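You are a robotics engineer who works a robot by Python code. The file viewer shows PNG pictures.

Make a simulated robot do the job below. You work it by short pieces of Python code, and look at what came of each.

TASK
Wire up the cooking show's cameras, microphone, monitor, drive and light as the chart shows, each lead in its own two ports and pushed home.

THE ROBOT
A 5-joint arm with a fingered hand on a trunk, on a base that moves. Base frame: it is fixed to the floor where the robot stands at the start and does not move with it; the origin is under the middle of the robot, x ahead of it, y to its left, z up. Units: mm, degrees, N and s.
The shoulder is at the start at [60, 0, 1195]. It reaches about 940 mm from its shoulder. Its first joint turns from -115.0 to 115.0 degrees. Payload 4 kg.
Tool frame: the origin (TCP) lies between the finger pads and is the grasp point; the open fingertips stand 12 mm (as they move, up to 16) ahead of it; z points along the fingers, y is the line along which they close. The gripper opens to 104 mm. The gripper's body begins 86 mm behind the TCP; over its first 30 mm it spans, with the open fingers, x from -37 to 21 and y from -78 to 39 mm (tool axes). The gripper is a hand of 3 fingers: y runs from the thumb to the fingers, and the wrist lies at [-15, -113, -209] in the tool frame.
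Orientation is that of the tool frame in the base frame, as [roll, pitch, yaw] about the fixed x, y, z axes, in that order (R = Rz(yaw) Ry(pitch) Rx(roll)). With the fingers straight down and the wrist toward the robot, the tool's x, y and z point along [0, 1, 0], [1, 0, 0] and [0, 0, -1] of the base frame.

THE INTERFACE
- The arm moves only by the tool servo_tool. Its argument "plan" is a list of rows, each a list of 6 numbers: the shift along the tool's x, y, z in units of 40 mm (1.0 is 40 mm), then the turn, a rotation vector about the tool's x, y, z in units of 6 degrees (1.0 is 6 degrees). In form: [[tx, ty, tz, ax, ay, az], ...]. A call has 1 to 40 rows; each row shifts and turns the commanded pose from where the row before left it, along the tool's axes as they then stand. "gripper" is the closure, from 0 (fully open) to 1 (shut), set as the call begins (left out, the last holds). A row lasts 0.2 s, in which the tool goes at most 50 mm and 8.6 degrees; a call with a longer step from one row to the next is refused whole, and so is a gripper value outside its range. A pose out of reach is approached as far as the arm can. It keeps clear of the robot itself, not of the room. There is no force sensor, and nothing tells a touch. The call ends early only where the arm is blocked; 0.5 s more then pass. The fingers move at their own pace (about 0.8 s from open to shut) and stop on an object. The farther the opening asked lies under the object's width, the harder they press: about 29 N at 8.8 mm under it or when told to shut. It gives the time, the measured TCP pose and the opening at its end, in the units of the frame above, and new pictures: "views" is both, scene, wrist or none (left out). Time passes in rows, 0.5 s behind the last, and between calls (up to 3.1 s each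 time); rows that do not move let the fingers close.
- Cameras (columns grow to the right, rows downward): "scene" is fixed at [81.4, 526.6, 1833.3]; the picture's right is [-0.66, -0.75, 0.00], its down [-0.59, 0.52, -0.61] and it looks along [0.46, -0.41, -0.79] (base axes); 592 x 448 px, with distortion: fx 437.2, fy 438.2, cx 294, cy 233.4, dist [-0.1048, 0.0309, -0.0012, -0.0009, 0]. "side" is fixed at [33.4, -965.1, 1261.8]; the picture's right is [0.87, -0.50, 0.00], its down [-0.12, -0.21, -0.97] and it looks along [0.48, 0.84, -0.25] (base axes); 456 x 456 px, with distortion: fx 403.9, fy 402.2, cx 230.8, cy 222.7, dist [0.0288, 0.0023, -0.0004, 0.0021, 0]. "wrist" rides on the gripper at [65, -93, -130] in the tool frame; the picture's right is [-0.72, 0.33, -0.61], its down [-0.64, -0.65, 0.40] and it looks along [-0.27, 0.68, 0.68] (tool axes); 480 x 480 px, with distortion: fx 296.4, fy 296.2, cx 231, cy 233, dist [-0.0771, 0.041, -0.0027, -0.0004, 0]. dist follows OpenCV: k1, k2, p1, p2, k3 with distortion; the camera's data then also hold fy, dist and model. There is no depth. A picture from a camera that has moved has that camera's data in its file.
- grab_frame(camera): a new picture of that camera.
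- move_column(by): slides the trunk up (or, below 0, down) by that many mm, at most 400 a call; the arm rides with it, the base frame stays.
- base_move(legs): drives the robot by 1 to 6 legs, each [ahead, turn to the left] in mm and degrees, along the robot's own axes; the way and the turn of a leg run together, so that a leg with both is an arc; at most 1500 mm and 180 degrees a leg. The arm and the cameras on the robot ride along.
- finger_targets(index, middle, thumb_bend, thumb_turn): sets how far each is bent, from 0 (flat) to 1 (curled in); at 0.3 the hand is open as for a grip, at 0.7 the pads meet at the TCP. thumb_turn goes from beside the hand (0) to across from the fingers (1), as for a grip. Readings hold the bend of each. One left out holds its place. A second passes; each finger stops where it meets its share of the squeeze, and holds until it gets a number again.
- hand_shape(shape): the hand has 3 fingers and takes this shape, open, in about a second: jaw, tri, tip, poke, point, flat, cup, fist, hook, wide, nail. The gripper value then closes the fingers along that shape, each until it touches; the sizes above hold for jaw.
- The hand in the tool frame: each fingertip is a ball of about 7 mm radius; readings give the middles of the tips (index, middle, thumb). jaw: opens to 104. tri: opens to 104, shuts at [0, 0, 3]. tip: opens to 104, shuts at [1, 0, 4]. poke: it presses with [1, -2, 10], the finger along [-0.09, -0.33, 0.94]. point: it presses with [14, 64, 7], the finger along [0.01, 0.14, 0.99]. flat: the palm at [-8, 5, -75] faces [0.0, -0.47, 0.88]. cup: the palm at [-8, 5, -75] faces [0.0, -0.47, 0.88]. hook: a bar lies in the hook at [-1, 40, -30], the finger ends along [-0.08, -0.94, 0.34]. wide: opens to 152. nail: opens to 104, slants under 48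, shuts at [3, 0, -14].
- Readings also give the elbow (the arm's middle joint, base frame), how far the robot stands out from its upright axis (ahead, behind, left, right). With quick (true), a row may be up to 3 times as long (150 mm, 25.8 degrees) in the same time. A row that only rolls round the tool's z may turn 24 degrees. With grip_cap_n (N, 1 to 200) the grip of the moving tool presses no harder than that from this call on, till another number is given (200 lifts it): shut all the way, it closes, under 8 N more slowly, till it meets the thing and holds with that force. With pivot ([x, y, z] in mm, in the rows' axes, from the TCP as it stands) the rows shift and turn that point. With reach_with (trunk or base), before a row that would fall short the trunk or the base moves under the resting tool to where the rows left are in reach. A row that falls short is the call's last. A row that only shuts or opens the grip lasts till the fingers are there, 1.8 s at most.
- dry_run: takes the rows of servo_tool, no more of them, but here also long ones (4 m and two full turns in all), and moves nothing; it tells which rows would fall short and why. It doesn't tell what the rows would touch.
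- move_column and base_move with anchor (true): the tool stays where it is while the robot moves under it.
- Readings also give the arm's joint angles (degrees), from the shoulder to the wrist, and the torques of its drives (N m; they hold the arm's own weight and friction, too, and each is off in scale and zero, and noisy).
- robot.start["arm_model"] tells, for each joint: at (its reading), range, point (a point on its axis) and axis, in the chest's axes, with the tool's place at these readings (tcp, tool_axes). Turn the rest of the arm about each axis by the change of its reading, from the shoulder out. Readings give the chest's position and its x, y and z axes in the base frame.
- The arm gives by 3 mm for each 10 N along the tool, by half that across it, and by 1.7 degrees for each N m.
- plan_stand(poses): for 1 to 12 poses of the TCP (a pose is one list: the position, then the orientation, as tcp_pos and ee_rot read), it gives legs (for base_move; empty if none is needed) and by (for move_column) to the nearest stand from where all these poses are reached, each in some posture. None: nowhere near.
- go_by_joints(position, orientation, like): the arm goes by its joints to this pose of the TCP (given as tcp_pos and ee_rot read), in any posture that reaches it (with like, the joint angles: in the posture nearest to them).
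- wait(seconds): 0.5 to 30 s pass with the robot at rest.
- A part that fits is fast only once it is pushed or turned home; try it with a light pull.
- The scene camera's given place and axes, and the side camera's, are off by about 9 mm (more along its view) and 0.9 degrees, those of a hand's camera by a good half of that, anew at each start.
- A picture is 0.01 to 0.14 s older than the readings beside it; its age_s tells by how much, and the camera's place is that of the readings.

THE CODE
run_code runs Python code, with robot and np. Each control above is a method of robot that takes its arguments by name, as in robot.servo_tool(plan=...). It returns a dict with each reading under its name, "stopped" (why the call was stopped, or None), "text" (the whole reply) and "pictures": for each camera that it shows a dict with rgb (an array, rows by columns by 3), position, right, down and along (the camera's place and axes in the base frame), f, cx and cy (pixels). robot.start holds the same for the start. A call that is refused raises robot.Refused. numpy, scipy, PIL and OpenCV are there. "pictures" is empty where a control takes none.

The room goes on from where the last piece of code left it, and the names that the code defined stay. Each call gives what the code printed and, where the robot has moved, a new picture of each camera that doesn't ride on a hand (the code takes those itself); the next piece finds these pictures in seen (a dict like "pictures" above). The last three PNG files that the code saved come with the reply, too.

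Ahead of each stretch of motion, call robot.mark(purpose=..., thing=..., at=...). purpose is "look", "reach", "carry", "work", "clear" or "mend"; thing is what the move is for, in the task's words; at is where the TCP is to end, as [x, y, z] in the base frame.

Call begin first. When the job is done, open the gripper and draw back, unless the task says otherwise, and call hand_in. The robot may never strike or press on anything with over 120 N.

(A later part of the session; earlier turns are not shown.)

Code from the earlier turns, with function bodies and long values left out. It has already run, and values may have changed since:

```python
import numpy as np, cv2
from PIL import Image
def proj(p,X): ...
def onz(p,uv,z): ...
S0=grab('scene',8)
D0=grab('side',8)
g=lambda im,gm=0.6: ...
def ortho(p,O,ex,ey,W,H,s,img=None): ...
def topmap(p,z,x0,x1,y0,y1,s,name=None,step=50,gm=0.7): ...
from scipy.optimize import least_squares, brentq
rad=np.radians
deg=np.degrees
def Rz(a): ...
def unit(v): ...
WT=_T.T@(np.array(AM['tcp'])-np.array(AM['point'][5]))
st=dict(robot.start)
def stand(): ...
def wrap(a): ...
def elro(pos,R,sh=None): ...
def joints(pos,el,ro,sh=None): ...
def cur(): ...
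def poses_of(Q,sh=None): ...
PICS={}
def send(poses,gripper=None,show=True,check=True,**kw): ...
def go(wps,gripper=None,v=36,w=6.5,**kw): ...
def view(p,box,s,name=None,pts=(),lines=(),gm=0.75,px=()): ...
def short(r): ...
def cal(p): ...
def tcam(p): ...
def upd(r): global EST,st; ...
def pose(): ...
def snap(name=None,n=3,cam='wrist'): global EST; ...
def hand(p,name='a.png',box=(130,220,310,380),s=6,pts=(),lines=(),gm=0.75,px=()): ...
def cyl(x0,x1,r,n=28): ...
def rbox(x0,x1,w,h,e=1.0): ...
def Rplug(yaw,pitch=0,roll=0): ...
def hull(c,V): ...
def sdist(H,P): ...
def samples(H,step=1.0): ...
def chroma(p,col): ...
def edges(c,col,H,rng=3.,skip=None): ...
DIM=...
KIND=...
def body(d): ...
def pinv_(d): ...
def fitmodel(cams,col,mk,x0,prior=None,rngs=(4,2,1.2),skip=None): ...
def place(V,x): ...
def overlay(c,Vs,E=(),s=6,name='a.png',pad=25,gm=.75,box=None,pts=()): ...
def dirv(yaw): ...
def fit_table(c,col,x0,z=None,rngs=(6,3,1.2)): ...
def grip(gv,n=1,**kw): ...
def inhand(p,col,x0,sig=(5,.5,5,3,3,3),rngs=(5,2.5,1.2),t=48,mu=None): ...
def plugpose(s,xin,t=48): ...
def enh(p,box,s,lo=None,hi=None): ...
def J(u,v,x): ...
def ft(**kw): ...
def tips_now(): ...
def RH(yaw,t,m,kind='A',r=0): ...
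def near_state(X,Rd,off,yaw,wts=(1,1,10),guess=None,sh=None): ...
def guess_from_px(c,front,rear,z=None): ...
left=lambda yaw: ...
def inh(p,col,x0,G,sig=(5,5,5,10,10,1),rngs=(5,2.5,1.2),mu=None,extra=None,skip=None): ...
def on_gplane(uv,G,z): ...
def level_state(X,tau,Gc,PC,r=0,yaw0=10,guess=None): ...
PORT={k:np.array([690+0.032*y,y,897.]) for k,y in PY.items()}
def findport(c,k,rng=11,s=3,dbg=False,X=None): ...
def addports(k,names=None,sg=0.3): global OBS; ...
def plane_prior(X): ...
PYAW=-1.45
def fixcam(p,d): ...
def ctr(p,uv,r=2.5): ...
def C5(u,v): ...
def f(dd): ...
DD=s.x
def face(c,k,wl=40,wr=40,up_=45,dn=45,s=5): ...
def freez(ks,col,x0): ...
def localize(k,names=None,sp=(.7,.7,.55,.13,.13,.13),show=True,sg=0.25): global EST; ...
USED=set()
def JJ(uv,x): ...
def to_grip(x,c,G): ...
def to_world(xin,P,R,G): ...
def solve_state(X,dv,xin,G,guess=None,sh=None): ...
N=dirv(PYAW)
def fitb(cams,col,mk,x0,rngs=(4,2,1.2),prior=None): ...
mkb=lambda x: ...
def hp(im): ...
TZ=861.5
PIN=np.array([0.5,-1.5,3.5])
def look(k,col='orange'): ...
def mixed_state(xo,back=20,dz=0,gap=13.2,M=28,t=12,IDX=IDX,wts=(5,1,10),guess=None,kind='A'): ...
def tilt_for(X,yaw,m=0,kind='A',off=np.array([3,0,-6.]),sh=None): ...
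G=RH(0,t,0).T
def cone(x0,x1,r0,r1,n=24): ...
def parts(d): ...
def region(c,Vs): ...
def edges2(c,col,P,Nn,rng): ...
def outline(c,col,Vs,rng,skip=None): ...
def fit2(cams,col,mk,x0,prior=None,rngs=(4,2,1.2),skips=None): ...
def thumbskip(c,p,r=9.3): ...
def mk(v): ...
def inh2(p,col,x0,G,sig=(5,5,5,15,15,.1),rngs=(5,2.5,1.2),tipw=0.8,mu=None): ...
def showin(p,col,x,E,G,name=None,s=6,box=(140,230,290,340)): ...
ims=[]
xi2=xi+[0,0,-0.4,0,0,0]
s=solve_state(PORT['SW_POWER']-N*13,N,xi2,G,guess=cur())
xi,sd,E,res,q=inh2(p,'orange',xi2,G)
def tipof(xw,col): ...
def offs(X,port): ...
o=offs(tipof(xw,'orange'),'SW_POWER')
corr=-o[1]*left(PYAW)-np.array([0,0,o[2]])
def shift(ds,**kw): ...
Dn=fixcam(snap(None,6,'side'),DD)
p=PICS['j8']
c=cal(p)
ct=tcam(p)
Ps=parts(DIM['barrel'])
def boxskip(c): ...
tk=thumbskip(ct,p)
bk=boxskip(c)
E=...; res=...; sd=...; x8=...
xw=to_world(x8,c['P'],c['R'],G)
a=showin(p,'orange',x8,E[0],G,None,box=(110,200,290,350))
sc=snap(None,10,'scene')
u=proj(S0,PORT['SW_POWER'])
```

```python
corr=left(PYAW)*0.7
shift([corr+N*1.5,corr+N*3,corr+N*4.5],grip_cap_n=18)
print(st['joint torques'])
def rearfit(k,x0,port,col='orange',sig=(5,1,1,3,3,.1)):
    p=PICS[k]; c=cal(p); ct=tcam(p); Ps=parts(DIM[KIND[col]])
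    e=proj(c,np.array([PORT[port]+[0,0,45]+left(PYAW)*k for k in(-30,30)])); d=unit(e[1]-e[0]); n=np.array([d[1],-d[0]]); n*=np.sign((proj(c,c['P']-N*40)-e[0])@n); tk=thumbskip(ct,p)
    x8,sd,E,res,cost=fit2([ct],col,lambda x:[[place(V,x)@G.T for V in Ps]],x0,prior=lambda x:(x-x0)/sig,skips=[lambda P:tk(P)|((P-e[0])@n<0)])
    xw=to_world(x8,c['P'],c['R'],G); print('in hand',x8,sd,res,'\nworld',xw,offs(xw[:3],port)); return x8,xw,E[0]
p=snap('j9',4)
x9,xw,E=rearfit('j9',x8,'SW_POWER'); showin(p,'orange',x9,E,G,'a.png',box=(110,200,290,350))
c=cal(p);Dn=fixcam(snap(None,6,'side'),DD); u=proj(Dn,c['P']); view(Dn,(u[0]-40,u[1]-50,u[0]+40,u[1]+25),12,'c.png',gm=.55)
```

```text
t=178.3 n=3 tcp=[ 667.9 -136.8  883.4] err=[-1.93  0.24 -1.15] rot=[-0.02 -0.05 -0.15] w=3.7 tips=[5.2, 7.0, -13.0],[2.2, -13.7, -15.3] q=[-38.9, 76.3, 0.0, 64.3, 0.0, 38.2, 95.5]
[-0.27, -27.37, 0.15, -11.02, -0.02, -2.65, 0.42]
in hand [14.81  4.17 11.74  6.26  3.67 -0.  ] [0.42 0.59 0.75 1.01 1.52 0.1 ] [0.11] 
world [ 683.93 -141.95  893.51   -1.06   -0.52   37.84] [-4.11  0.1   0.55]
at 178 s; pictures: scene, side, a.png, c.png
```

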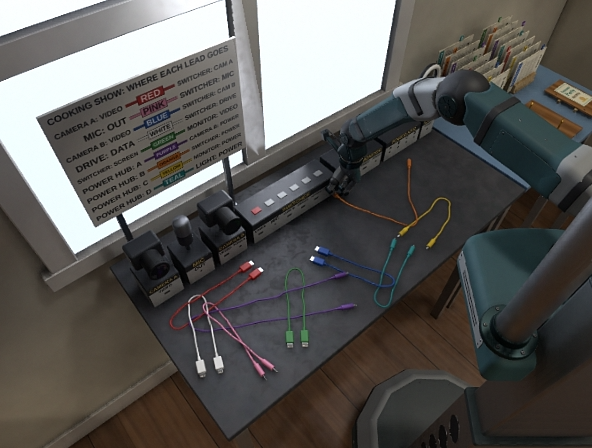

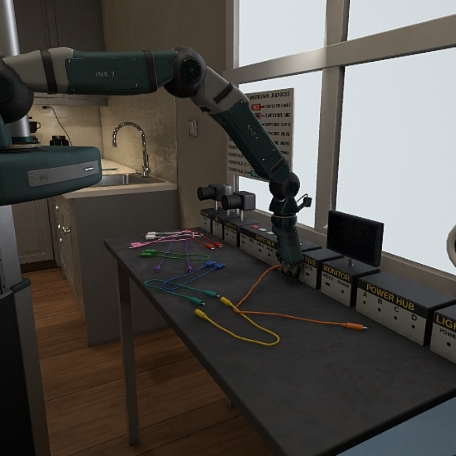

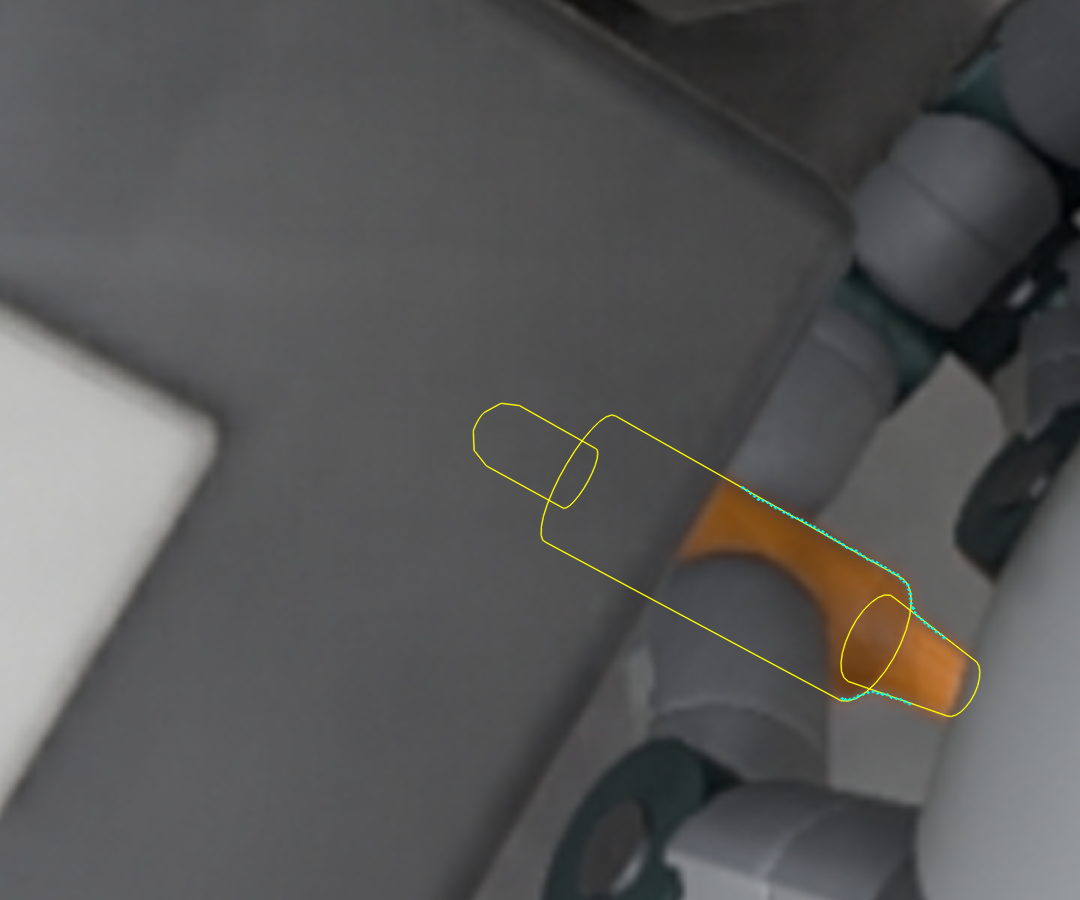

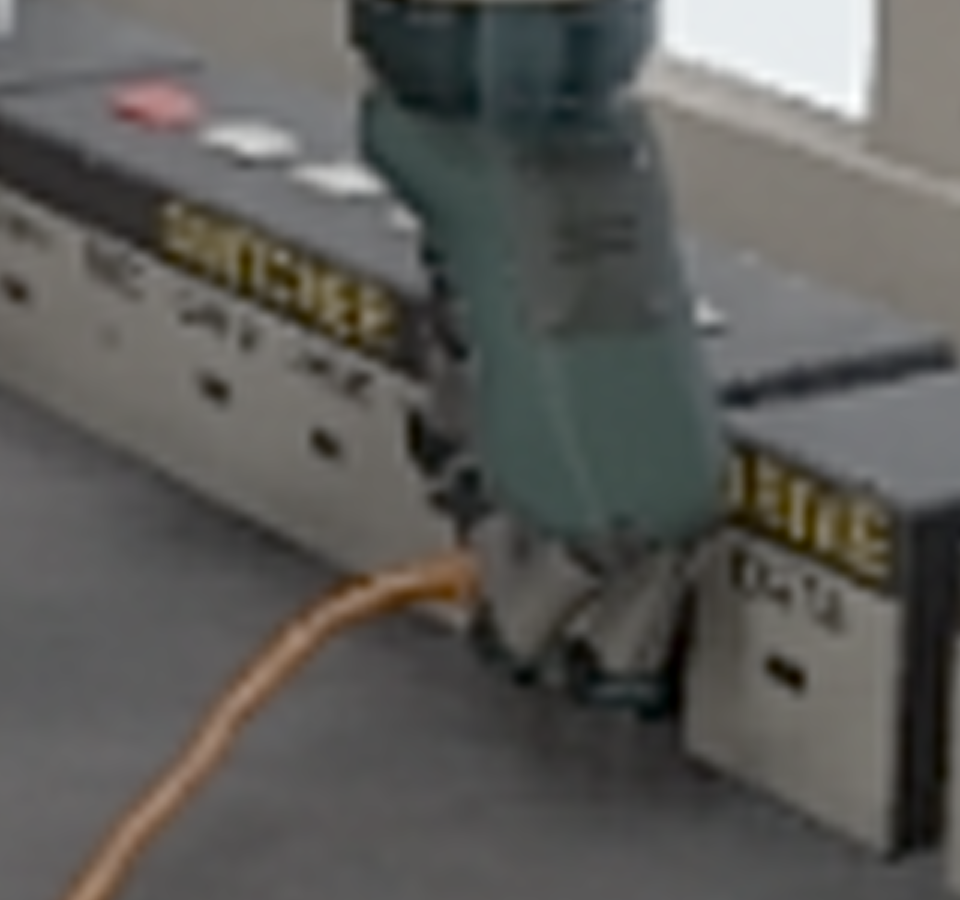

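```python
shift([N*1.4,N*2.8,N*4.2],grip_cap_n=25)
print(st['joint torques'])
p=snap('j10',4)
x9,xw,E=rearfit('j10',x9,'SW_POWER'); showin(p,'orange',x9,E,G,'a.png',box=(110,200,290,350))
c=cal(p);Dn=fixcam(snap(None,6,'side'),DD); u=proj(Dn,c['P']); view(Dn,(u[0]-40,u[1]-50,u[0]+40,u[1]+25),12,'c.png',gm=.55)
```

```text
t=179.4 n=3 tcp=[ 672.9 -137.1  883.4] err=[ 0.67  0.06 -0.22] rot=[ 0.    0.08 -0.07] w=2.9 tips=[5.2, 7.0, -13.0],[0.4, -12.6, -15.2] q=[-38.9, 77.0, 0.0, 62.6, 0.0, 39.2, 95.6]
[-0.1, -27.24, 0.26, -10.8, -0.02, -2.56, 0.39]
in hand [14.31  3.95 12.1   5.29  3.96 -0.  ] [0.46 0.62 0.75 1.05 1.62 0.1 ] [0.07] 
world [ 688.39 -142.22  893.71   -2.     -0.98   37.78] [ 0.35 -0.06  0.75]
at 179 s; pictures: scene, side, a.png, c.png
```

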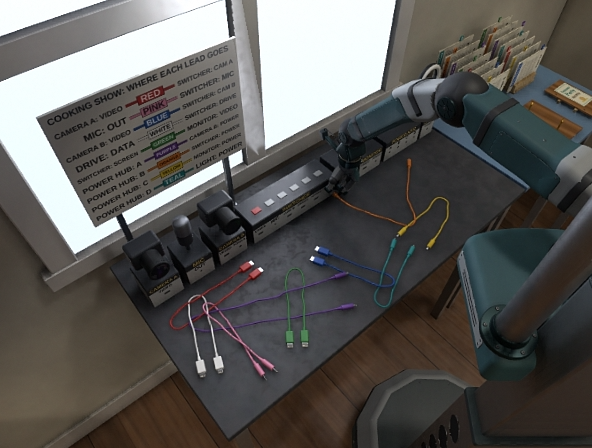

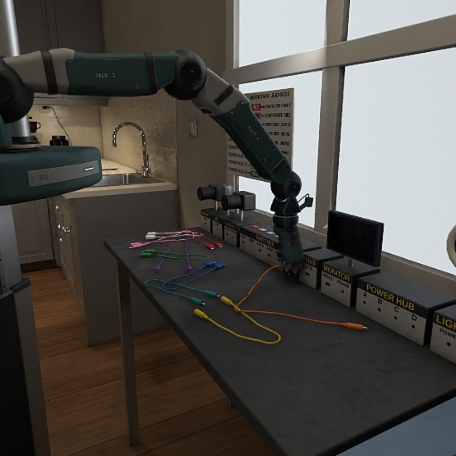

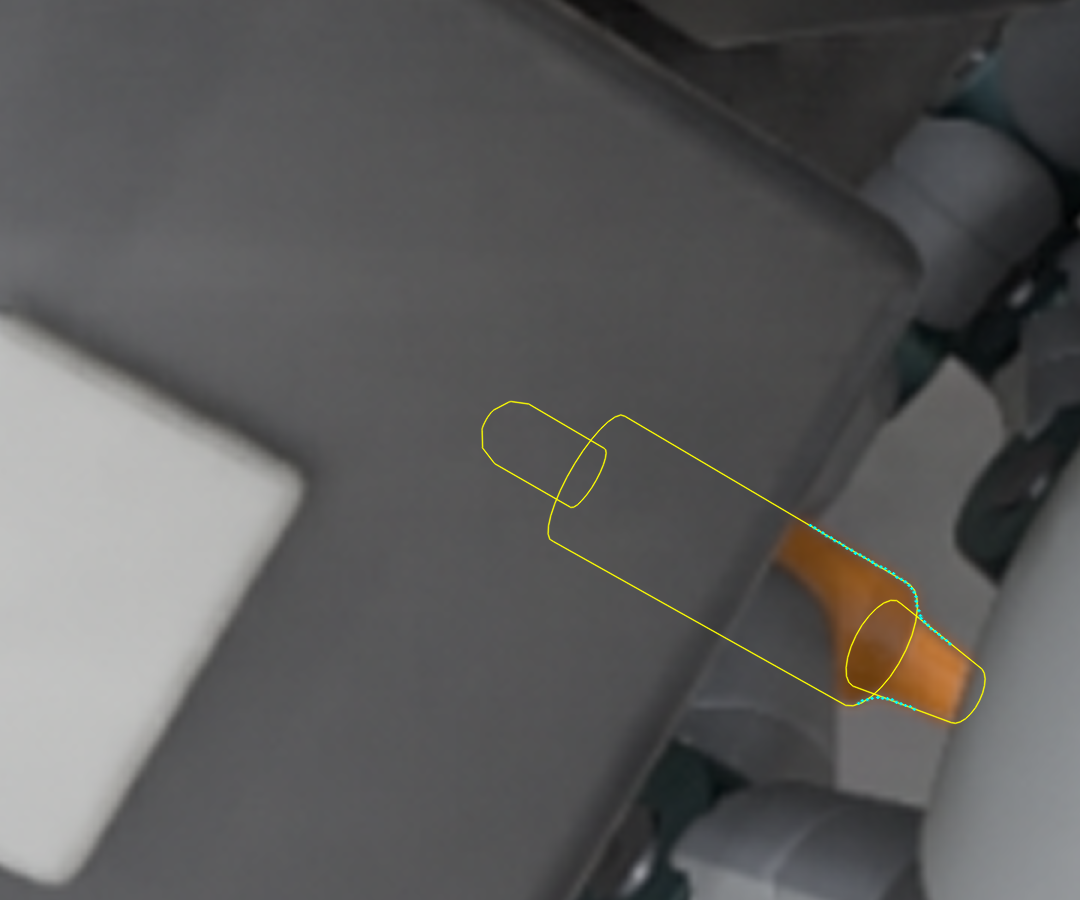

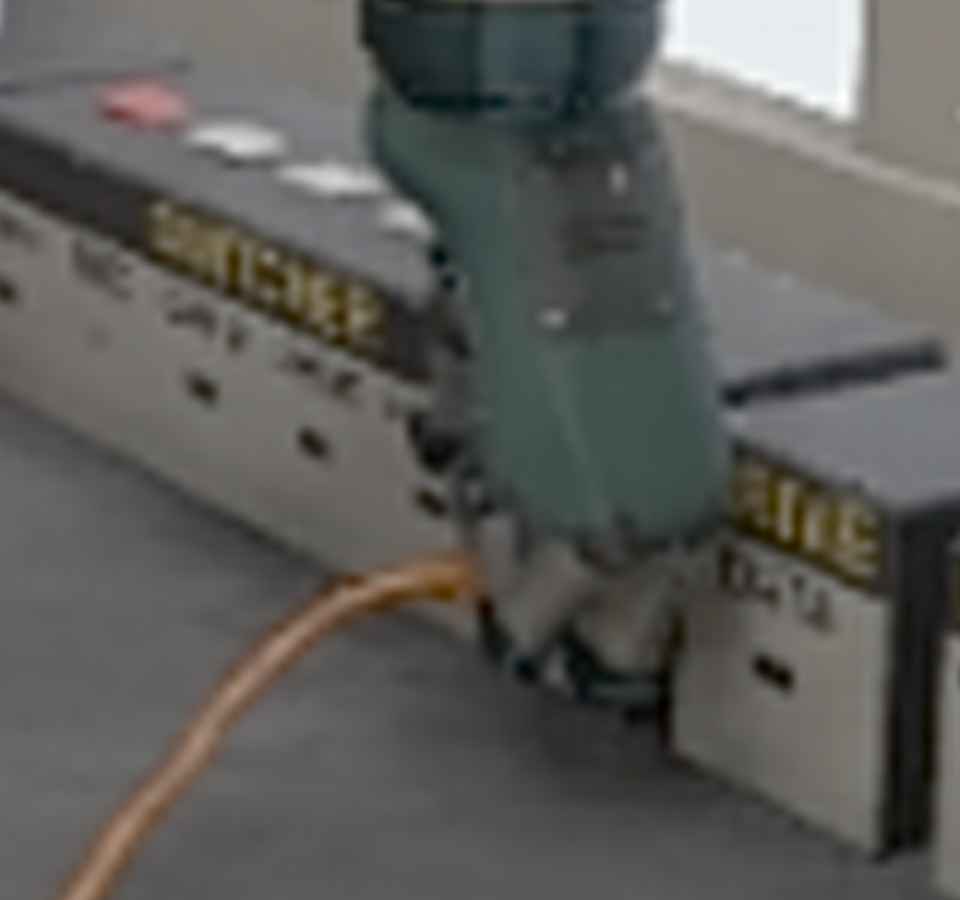

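```python
shift([N*1.25,N*2.5])
print(st['joint torques'])
p=snap('j11',4)
x9,xw,E=rearfit('j11',x9,'SW_POWER'); showin(p,'orange',x9,E,G,'a.png',box=(110,200,290,400),s=5)
```

```text
t=179.9 n=2 tcp=[ 673.1 -137.1  883.2] err=[-2.38 -0.07 -0.43] rot=[ 0.09 -0.04 -0.26] w=3.0 tips=[5.2, 7.0, -13.0],[0.4, -12.6, -15.2] q=[-38.9, 77.3, 0.0, 62.1, 0.0, 39.6, 95.6]
[-0.09, -29.86, 0.2, -12.74, 0.0, -3.62, 0.55]
in hand [14.18  4.02 12.16  5.83  4.41 -0.  ] [0.46 0.62 0.76 1.05 1.63 0.1 ] [0.09] 
world [ 688.39 -143.03  893.07   -2.     -0.31   37.88] [ 0.37 -0.87  0.11]
at 180 s; pictures: scene, side, a.png
```

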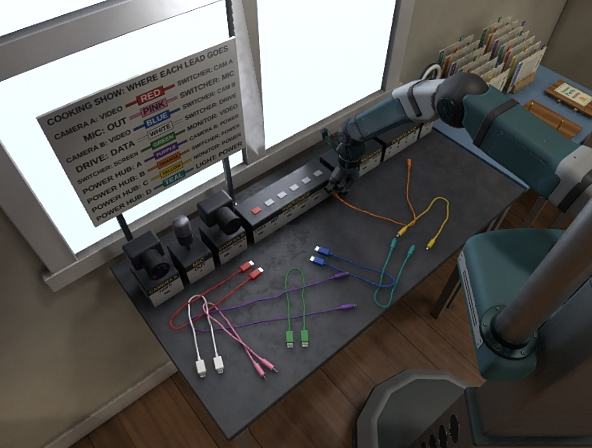

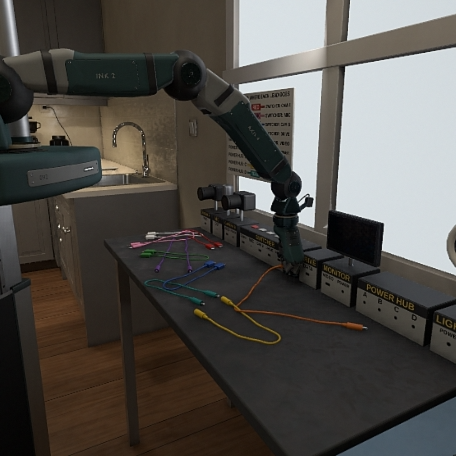

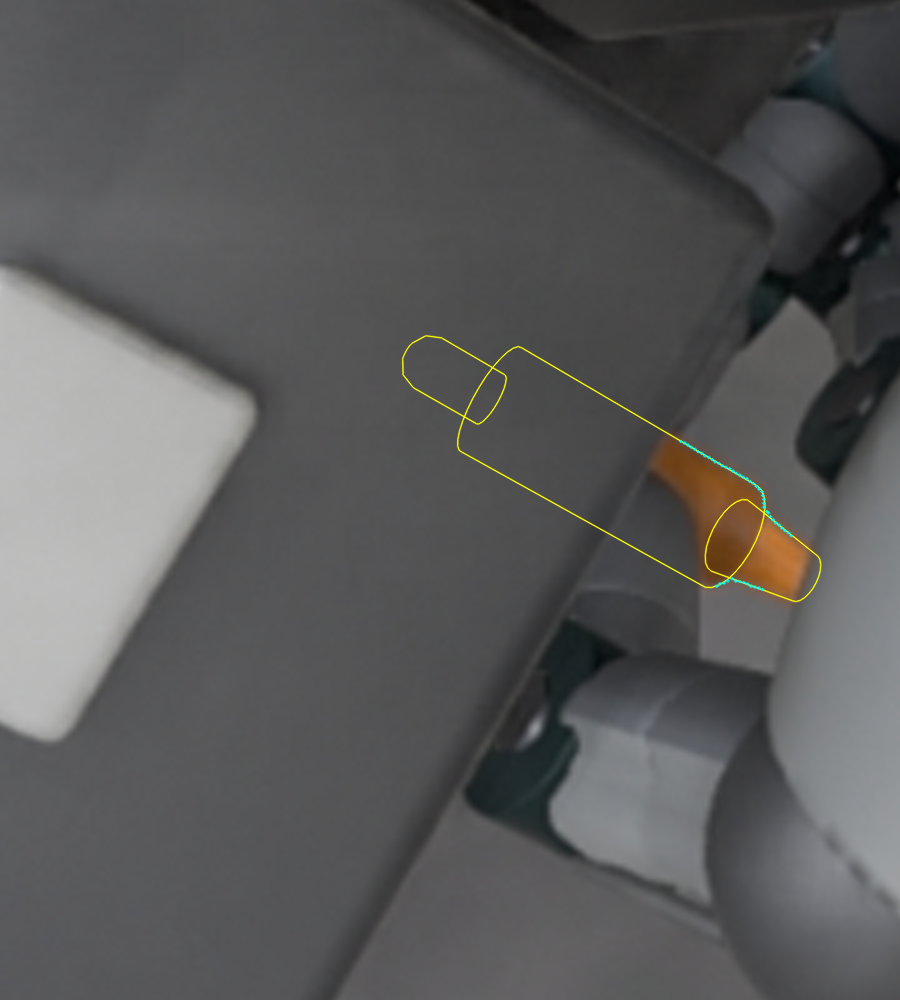

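```python
robot.mark(purpose='work',thing='light pull on orange plug in SWITCHER POWER',at=[670,-137,883])
shift([-N*4,-N*8,-N*11.5],grip_cap_n=10)
print(st['joint torques'])
p=snap('j12',4)
x9,xw,E=rearfit('j12',x9+[2,0,0,0,0,0],'SW_POWER'); showin(p,'orange',x9,E,G,'a.png',box=(110,200,290,400),s=5)
```

```text
t=180.9 n=3 tcp=[ 667.1 -137.5  882.6] err=[ 5.5  -0.03 -0.29] rot=[ 0.12  0.14 -0.05] w=3.8 tips=[10.8, 8.8, -11.9],[5.4, -12.5, -15.7] q=[-38.9, 76.1, 0.0, 64.8, 0.0, 38.1, 95.7]
[-1.83, -27.67, 0.29, -8.12, -0.01, -0.59, 0.02]
in hand [19.7   4.33 11.73  8.22  5.19 -0.  ] [0.43 0.62 0.76 1.06 1.63 0.1 ] [0.08] 
world [ 687.99 -142.82  891.36   -0.69    1.61   38.09] [-0.03 -0.67 -1.59]
at 181 s; pictures: scene, side, a.png
```

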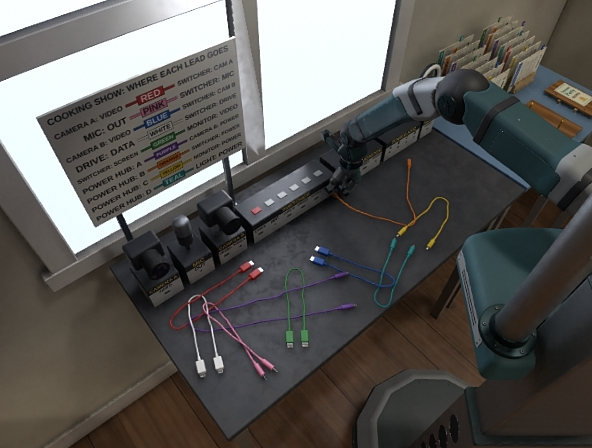

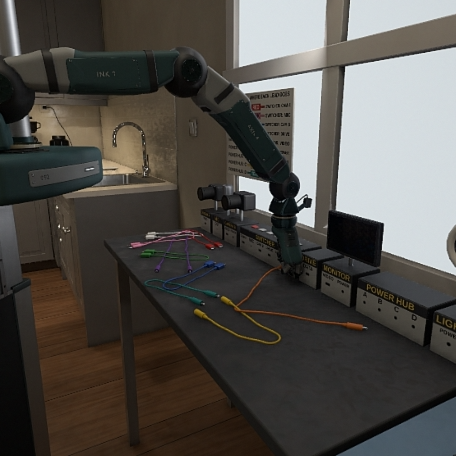

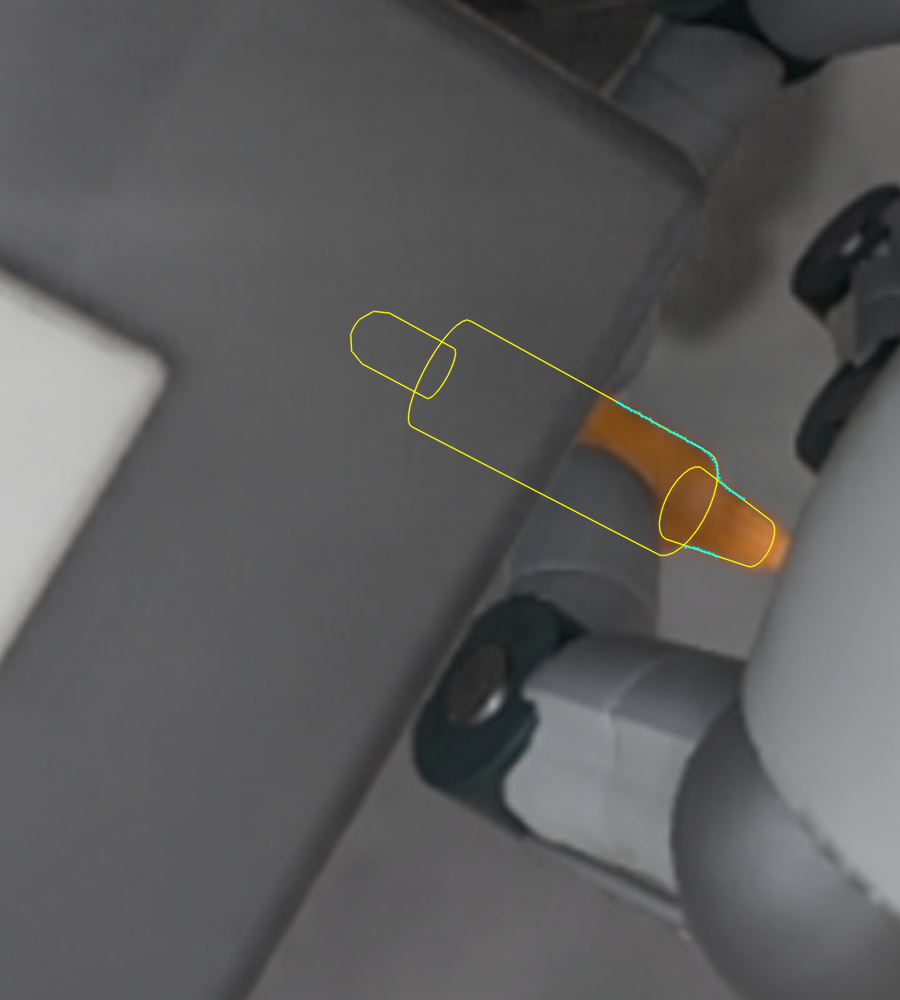

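```python
USED.add('SW_POWER')
print(st['stands out'],st['trunk travel left (down, up)'],st['robot x, y, heading'])
for port in ['CAMA','CAMB_V','SW_A','SW_B','SW_DRIVE','SW_SCREEN','DRIVE','MON_V']:
    out=[]
    for t_ in (42,47,51):
        R=RH(PYAW,t_,0); P=PORT[port]-N*17-R@PIN; w=P-R@WT; a=R@np.array([0,.6,.8]); az=np.arctan2(a[1],a[0])
        for sx in (130,):
            sy=w[1]-(w[0]-sx)*np.tan(az); out.append(f"t{t_}: y={sy:.0f} h={np.hypot(w[0]-sx,w[1]-sy):.0f} wz={w[2]:.0f}")
    print(port,out)
Dn=fixcam(D0,DD)
im=view(Dn,(90,230,200,456),5,None,gm=.5); Image.fromarray(im).save('a.png')
view(S0,(250,300,592,448),4,'b.png',gm=.55)
sc=snap(None,6,'scene'); topmap(sc,TZ+3,300,760,-660,500,1.3,'c.png')
```

```text
[590.0, 286.0, 461.0, 326.0] [-837.0, 153.0] [9.4, -76.2, -43.7]
CAMA ['t42: y=999 h=626 wz=1045', 't47: y=945 h=578 wz=1031', 't51: y=911 h=547 wz=1019']
CAMB_V ['t42: y=822 h=618 wz=1045', 't47: y=769 h=570 wz=1031', 't51: y=736 h=539 wz=1019']
SW_A ['t42: y=691 h=612 wz=1041', 't47: y=638 h=564 wz=1027', 't51: y=605 h=534 wz=1015']
SW_B ['t42: y=588 h=608 wz=1041', 't47: y=536 h=561 wz=1027', 't51: y=502 h=530 wz=1015']
SW_DRIVE ['t42: y=537 h=607 wz=1041', 't47: y=484 h=559 wz=1027', 't51: y=451 h=529 wz=1015']
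SW_SCREEN ['t42: y=485 h=605 wz=1041', 't47: y=433 h=557 wz=1027', 't51: y=400 h=527 wz=1015']
DRIVE ['t42: y=357 h=600 wz=1041', 't47: y=305 h=553 wz=1027', 't51: y=272 h=523 wz=1015']
MON_V ['t42: y=280 h=598 wz=1041', 't47: y=228 h=551 wz=1027', 't51: y=196 h=521 wz=1015']
at 181 s; pictures: a.png, b.png, c.png
```

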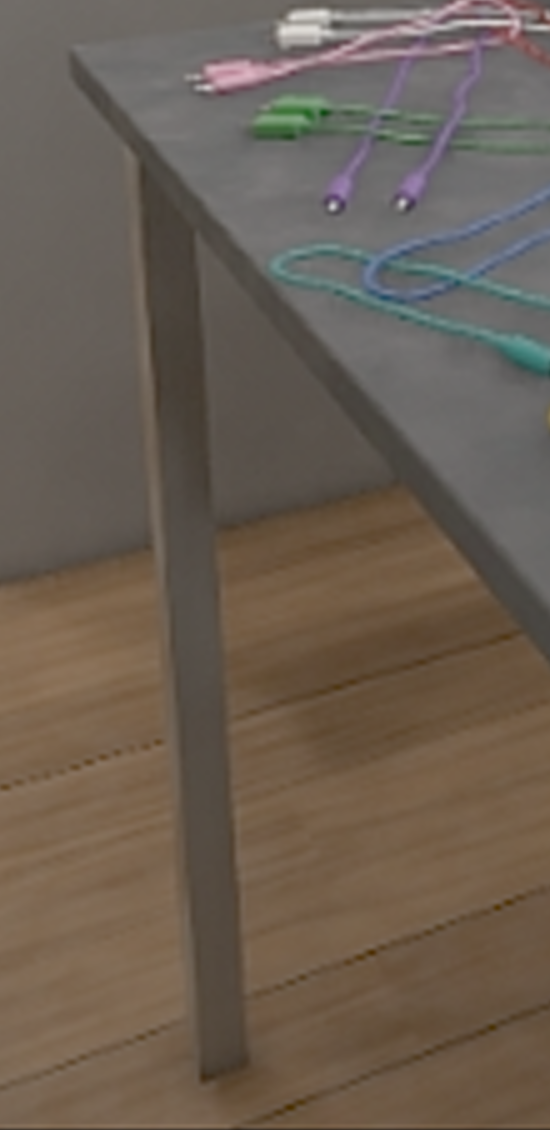

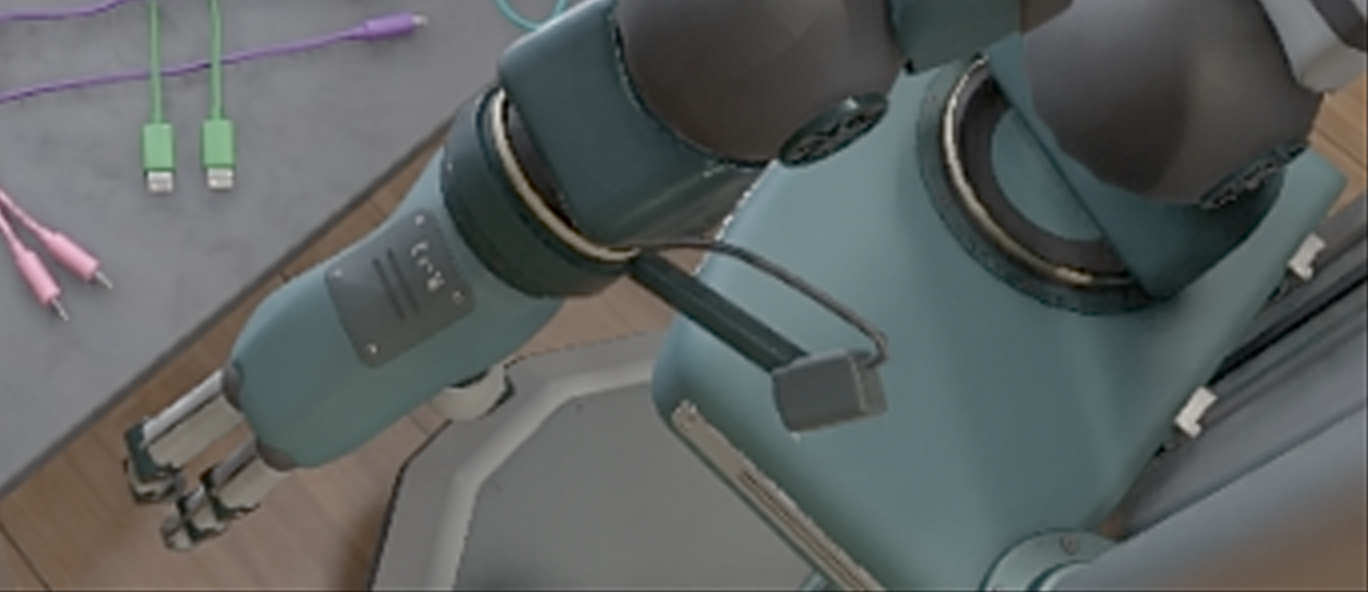

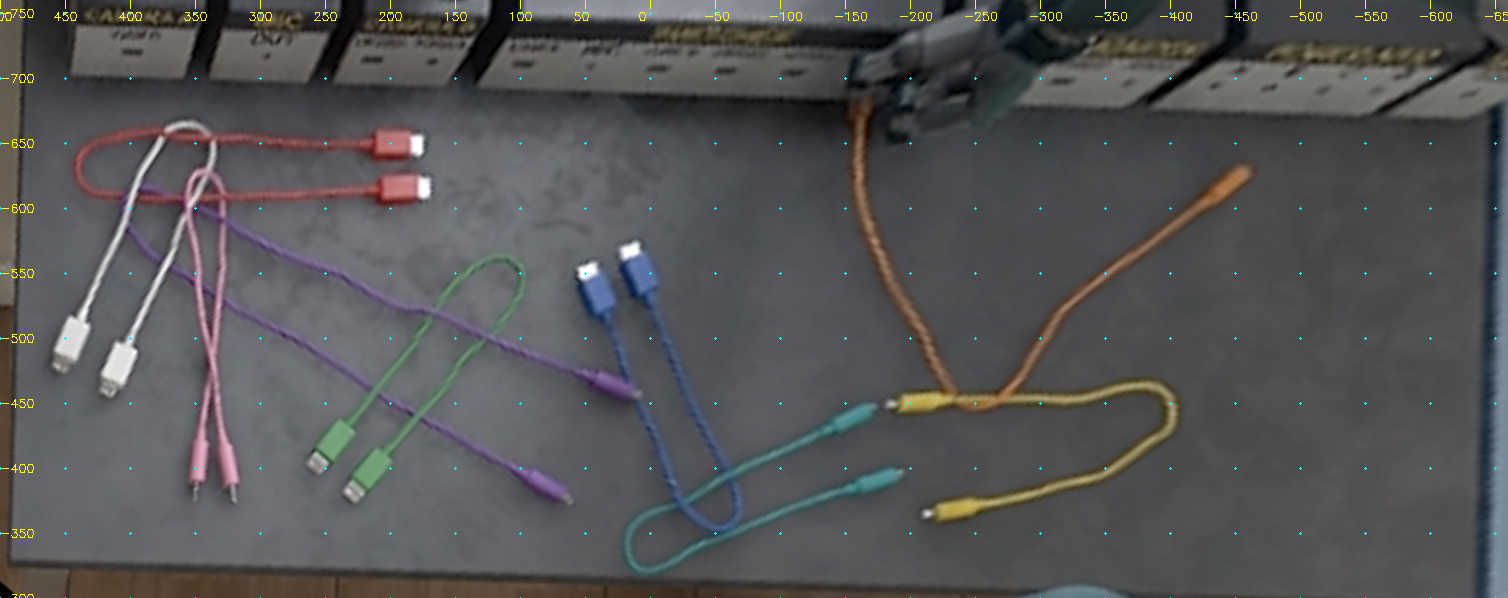

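```python
Dn=fixcam(D0,DD)
for px in [(90+200/5,230+1082/5),(90+248/5,230+1072/5)]: print('leg foot',onz(Dn,px,0))
ims=[]
for z in (200,300):
    row=[]
    for pic,(bx,by,bh) in ((S0,(0,0,0)),(sc,(9.4,-76.2,-43.7))):
        ex=dirv(bh); ey=left(bh); O=np.array([bx,by,z])+ex*450+ey*450
        im=g(ortho(pic,O,-ey,-ex,900,900,.7).astype(float),.55).copy()
        for r_ in (286,326,370): cv2.circle(im,(315,315),int(r_*.7),(255,255,0),1)
        row.append(im)
    ims.append(np.hstack(row))
Image.fromarray(np.vstack(ims)).save('a.png')
```

```text
leg foot [368.42 427.93   0.  ]
leg foot [404.84 418.7    0.  ]
at 181 s; pictures: a.png
```

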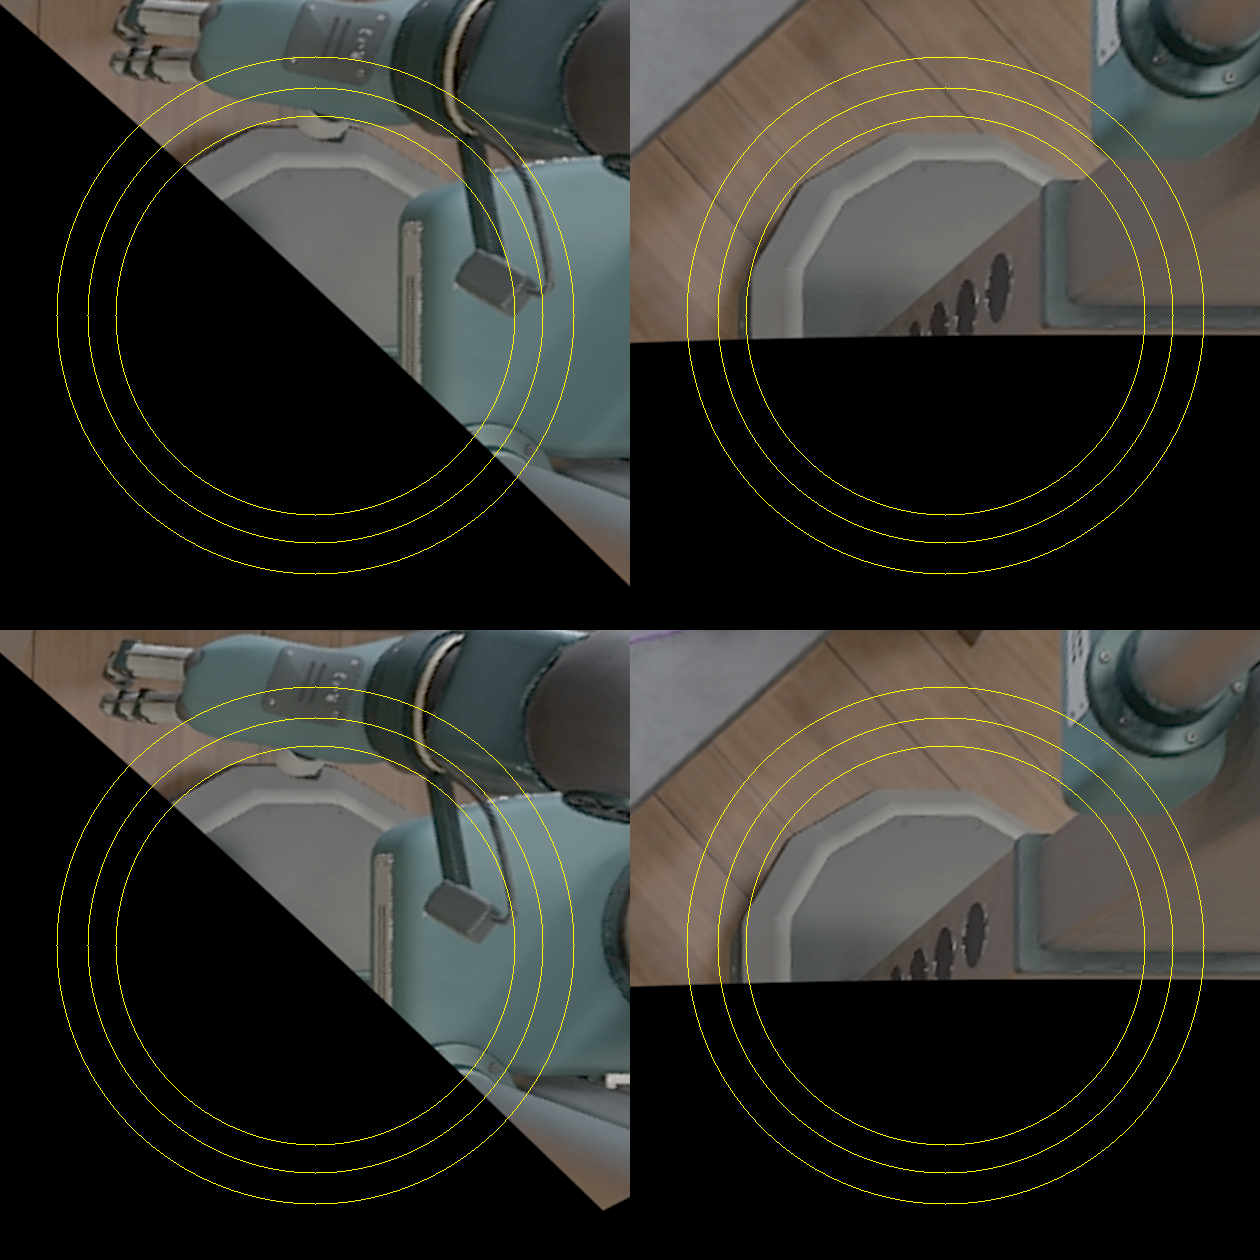

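```python
def base_now(): 
    s_=stand(); return np.r_[s_[:2]-60*dirv(s_[3])[:2],s_[3]]
def sh_of(b,z=None): return np.r_[np.array(b[:2])+60*dirv(b[2])[:2],stand()[2] if z is None else z,b[2]]
def before(s,b):
    """the state now that becomes s once the base stands at b"""
    a=base_now(); p=Rz(a[2]-b[2])@np.r_[s[:2]-np.array(b[:2]),0]; return np.r_[a[:2]+p[:2],s[2:]]
def legs_to(b,rev=None):
    a=base_now(); d=np.array(b[:2])-a[:2]; L=np.hypot(*d); h=deg(np.arctan2(d[1],d[0]))
    c=[(abs(wrap(hh-a[2]))+abs(wrap(b[2]-hh)),hh,sg) for hh,sg in ((h,1),(wrap(h+180),-1))]; _,hh,sg=min(c)
    return [[float(u),float(w)] for u,w in ([0,wrap(hh-a[2])],[sg*L,0],[0,wrap(b[2]-hh)]) if abs(u)>1 or abs(w)>.7]
def flat_state(X,t,off=PIN,sh=None,m=0,kind='A',yaw0=None):
    """hand with a level closing line and tilt t, the tool point off at X: the yaw follows from the arm's plane"""
    sh=stand() if sh is None else sh; az=deg(np.arctan2(X[1]-sh[1],X[0]-sh[0])); sg=1 if kind=='A' else -1
    y0=az+sg*deg(np.arctan2(np.tan(rad(36.87-m)),np.sin(rad(t)))) if yaw0 is None else yaw0
    y=least_squares(lambda v:[elro(X-RH(v[0],t,m,kind)@off,RH(v[0],t,m,kind),sh)[2]],[y0]).x[0]; R=RH(y,t,m,kind); P=X-R@off; e=elro(P,R,sh); return np.r_[P,e[0],e[1]],y
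B1=[12,222,-60]; sh1=sh_of(B1); print(sh1,legs_to(B1))
Xp=np.r_[390,346,TZ+7]-16*dirv(174)
for t_ in (-25,-35): sp,y=flat_state(Xp,t_,sh=sh1); print(t_,sp,y,joints(sp[:3],sp[3],sp[4],sh1))
tr=before(sp+[0,0,85,0,0],B1); print(tr,joints(tr[:3],tr[3],tr[4]))
s0=cur(); zt=pose()[1][:,2]
robot.mark(purpose='clear',thing='orange plug in SWITCHER POWER',at=[float(v) for v in s0[:3]-zt*30-N*25])
grip(0.82,1,grip_cap_n=200)
go([s0+np.r_[-zt*14-N*5,0,0],s0+np.r_[-zt*40-N*45,-6,-4]],v=20)
p=snap('k0',4); localize('k0'); hand(p,'a.png',box=(0,0,480,480),s=2.2)
Dn=fixcam(snap(None,6,'side'),DD); u=proj(Dn,PORT['SW_POWER']); view(Dn,(u[0]-40,u[1]-40,u[0]+40,u[1]+25),12,'c.png',gm=.55)
```

```text
[  42.    170.04 1324.08  -60.  ] [[0.0, -46.92257195884875], [-300.8157934478236, 0.0], [0.0, 30.609756584868308]]
-25 [405.89 346.14 871.88  46.38 -37.78] 146.48094193208652 [-87.18  67.5  128.06 -59.18 -37.78 371.21]
-35 [405.08 346.35 871.65  40.86 -49.33] 155.58083720099614 [-88.29  71.25 128.64 -69.02 -49.33 368.23]
[351.12 150.96 956.65  40.86 -49.33] [-88.29  54.72 139.47 -63.33 -49.33 310.67]
t=182.2 tcp=[667.3, -136.6, 884.9] w=18.9 tips=[[3.1, 16.2, -13.0], [-9.0, -3.1, -48.1], [2.3, -18.2, -14.7]] bend=[0.72, 0.93, 0.5, 1.0] tq=[-0.36, -23.26, 0.31, -5.7, -0.01, 0.0, 0.06]
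t=183.9 n=7 tcp=[ 617.  -160.9  914. ] err=[-0.28 -0.74  0.03] rot=[0.03 0.21 0.23] w=18.8 tips=[3.1, 16.2, -13.0],[2.1, -18.9, -14.6] q=[-36.0, 63.8, 0.0, 88.0, 0.0, 21.4, 91.5]
loc k0 [-0.32  1.08 -0.35  0.03  0.03  0.06] ['SW_SCREEN', 'DRIVE', 'MON_V'] max px 0.07
at 184 s; pictures: scene, side, a.png, c.png
```

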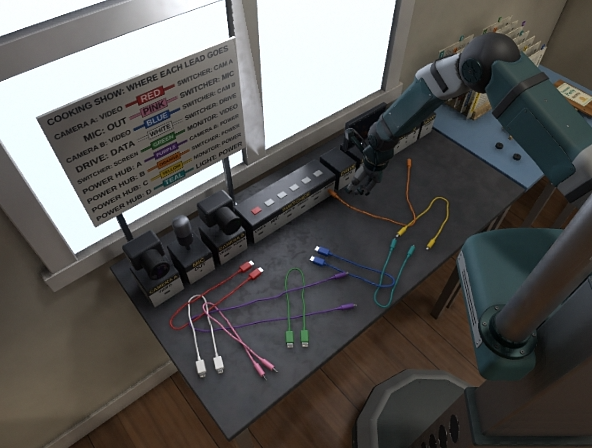

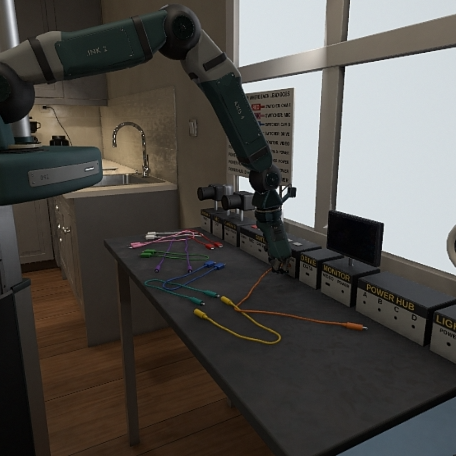

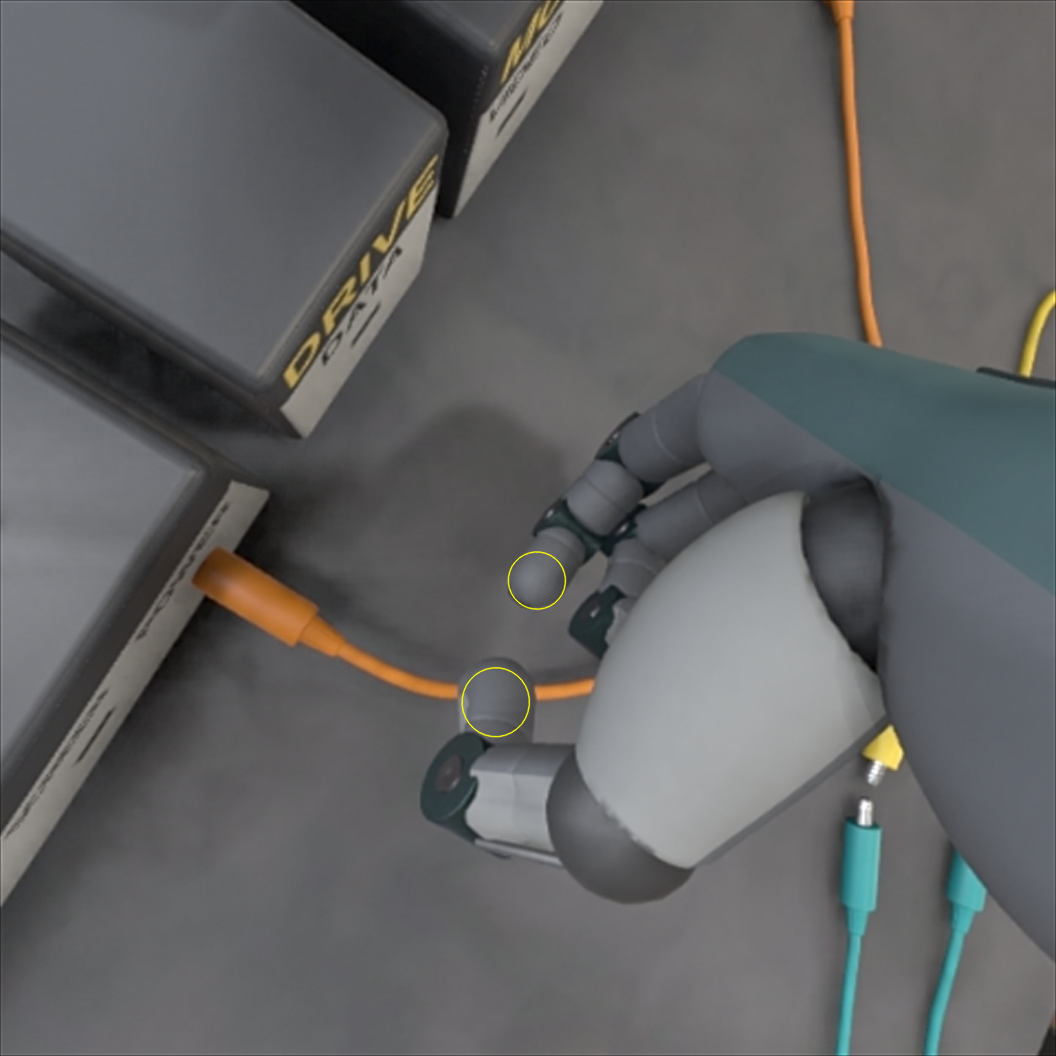

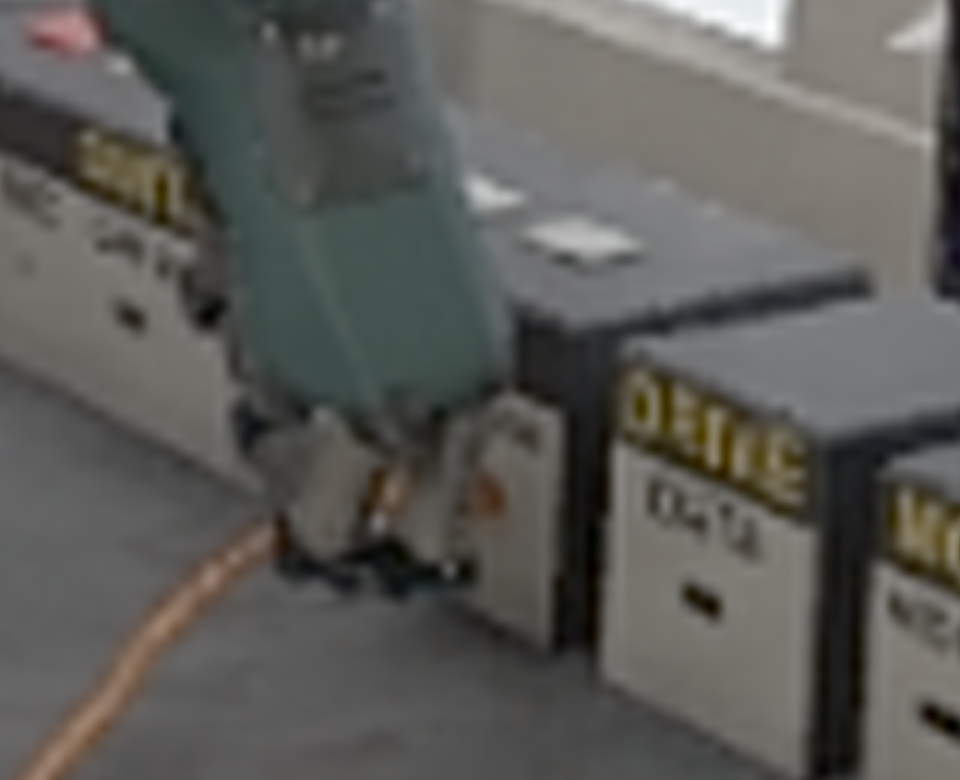

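```python
B1=[8,216,-50]; sh1=sh_of(B1)
sp,y=flat_state(Xp,-33,sh=sh1); tr=before(sp+[0,0,80,0,0],B1); print(sp,y,tr,legs_to(B1))
robot.mark(purpose='reach',thing='pink lead, first plug',at=[float(v) for v in sp[:3]])
s0=cur()
go([s0*.55+tr*.45+[10,0,35,0,0],tr],v=42,w=7.5)
r=upd(robot.base_move(legs=legs_to(B1))); short(r)
```

```text
[405.22 346.32 871.71  42.06 -47.19] 154.27211598621327 [388.84  95.02 951.71  42.06 -47.19] [[0.0, -46.25134097232694], [-294.29929971291193, 0.0], [0.0, 39.92232377866196]]
t=189.9 n=28 tcp=[391.6  95.8 950.8] err=[ 2.76  0.78 -0.91] rot=[-0.19 -0.04 -0.01] w=18.8 tips=[3.1, 16.2, -13.0],[2.1, -18.9, -14.6] q=[-78.3, 55.1, 0.0, 138.8, 0.0, -61.7, -47.3]
{'time': 196.0, 'tcp_pos': [413.3, 339.0, 949.4], 'ee_rot': [-179.7, 32.9, 153.4], 'joint angles': [-78.3, 55.2, 0.0, 138.8, 0.0, -61.8, -47.2], 'robot x, y, heading': [10.7, 215.8, -51.0], 'chest position': [13.6, 216.2, 1323.6], 'stands out': [286.0, 286.0, 437.0, 326.0]} [  51.38  169.59 1323.59  -50.97]
at 196 s; pictures: scene, side
```

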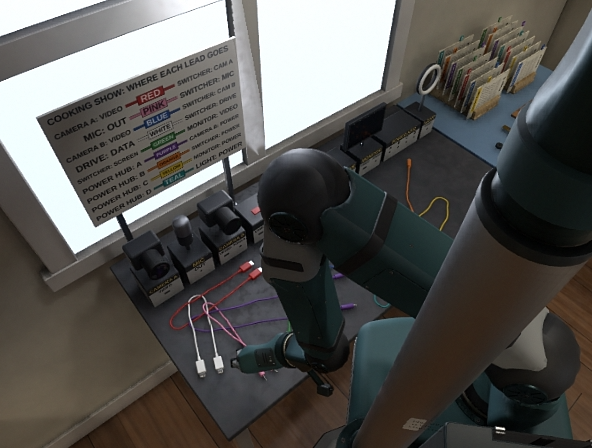

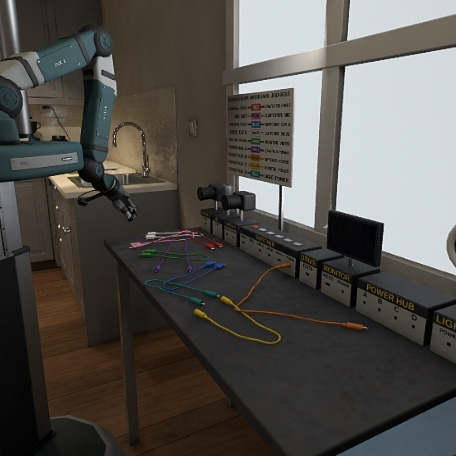

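```python
r=upd(robot.hand_shape(shape='tip')); print(st['fingertips'])
p=snap('k1',5); localize('k1'); c=cal(p); hand(p,'a.png',box=(0,0,480,480),s=2.4)
topmap(c,TZ+3,330,710,150,490,3.2,'b.png')
```

```text
[[-0.4, 54.9, 3.2], [-8.4, -3.8, -47.6], [-1.0, -58.2, 2.2]]
at 198 s; pictures: scene, side, a.png, b.png
```

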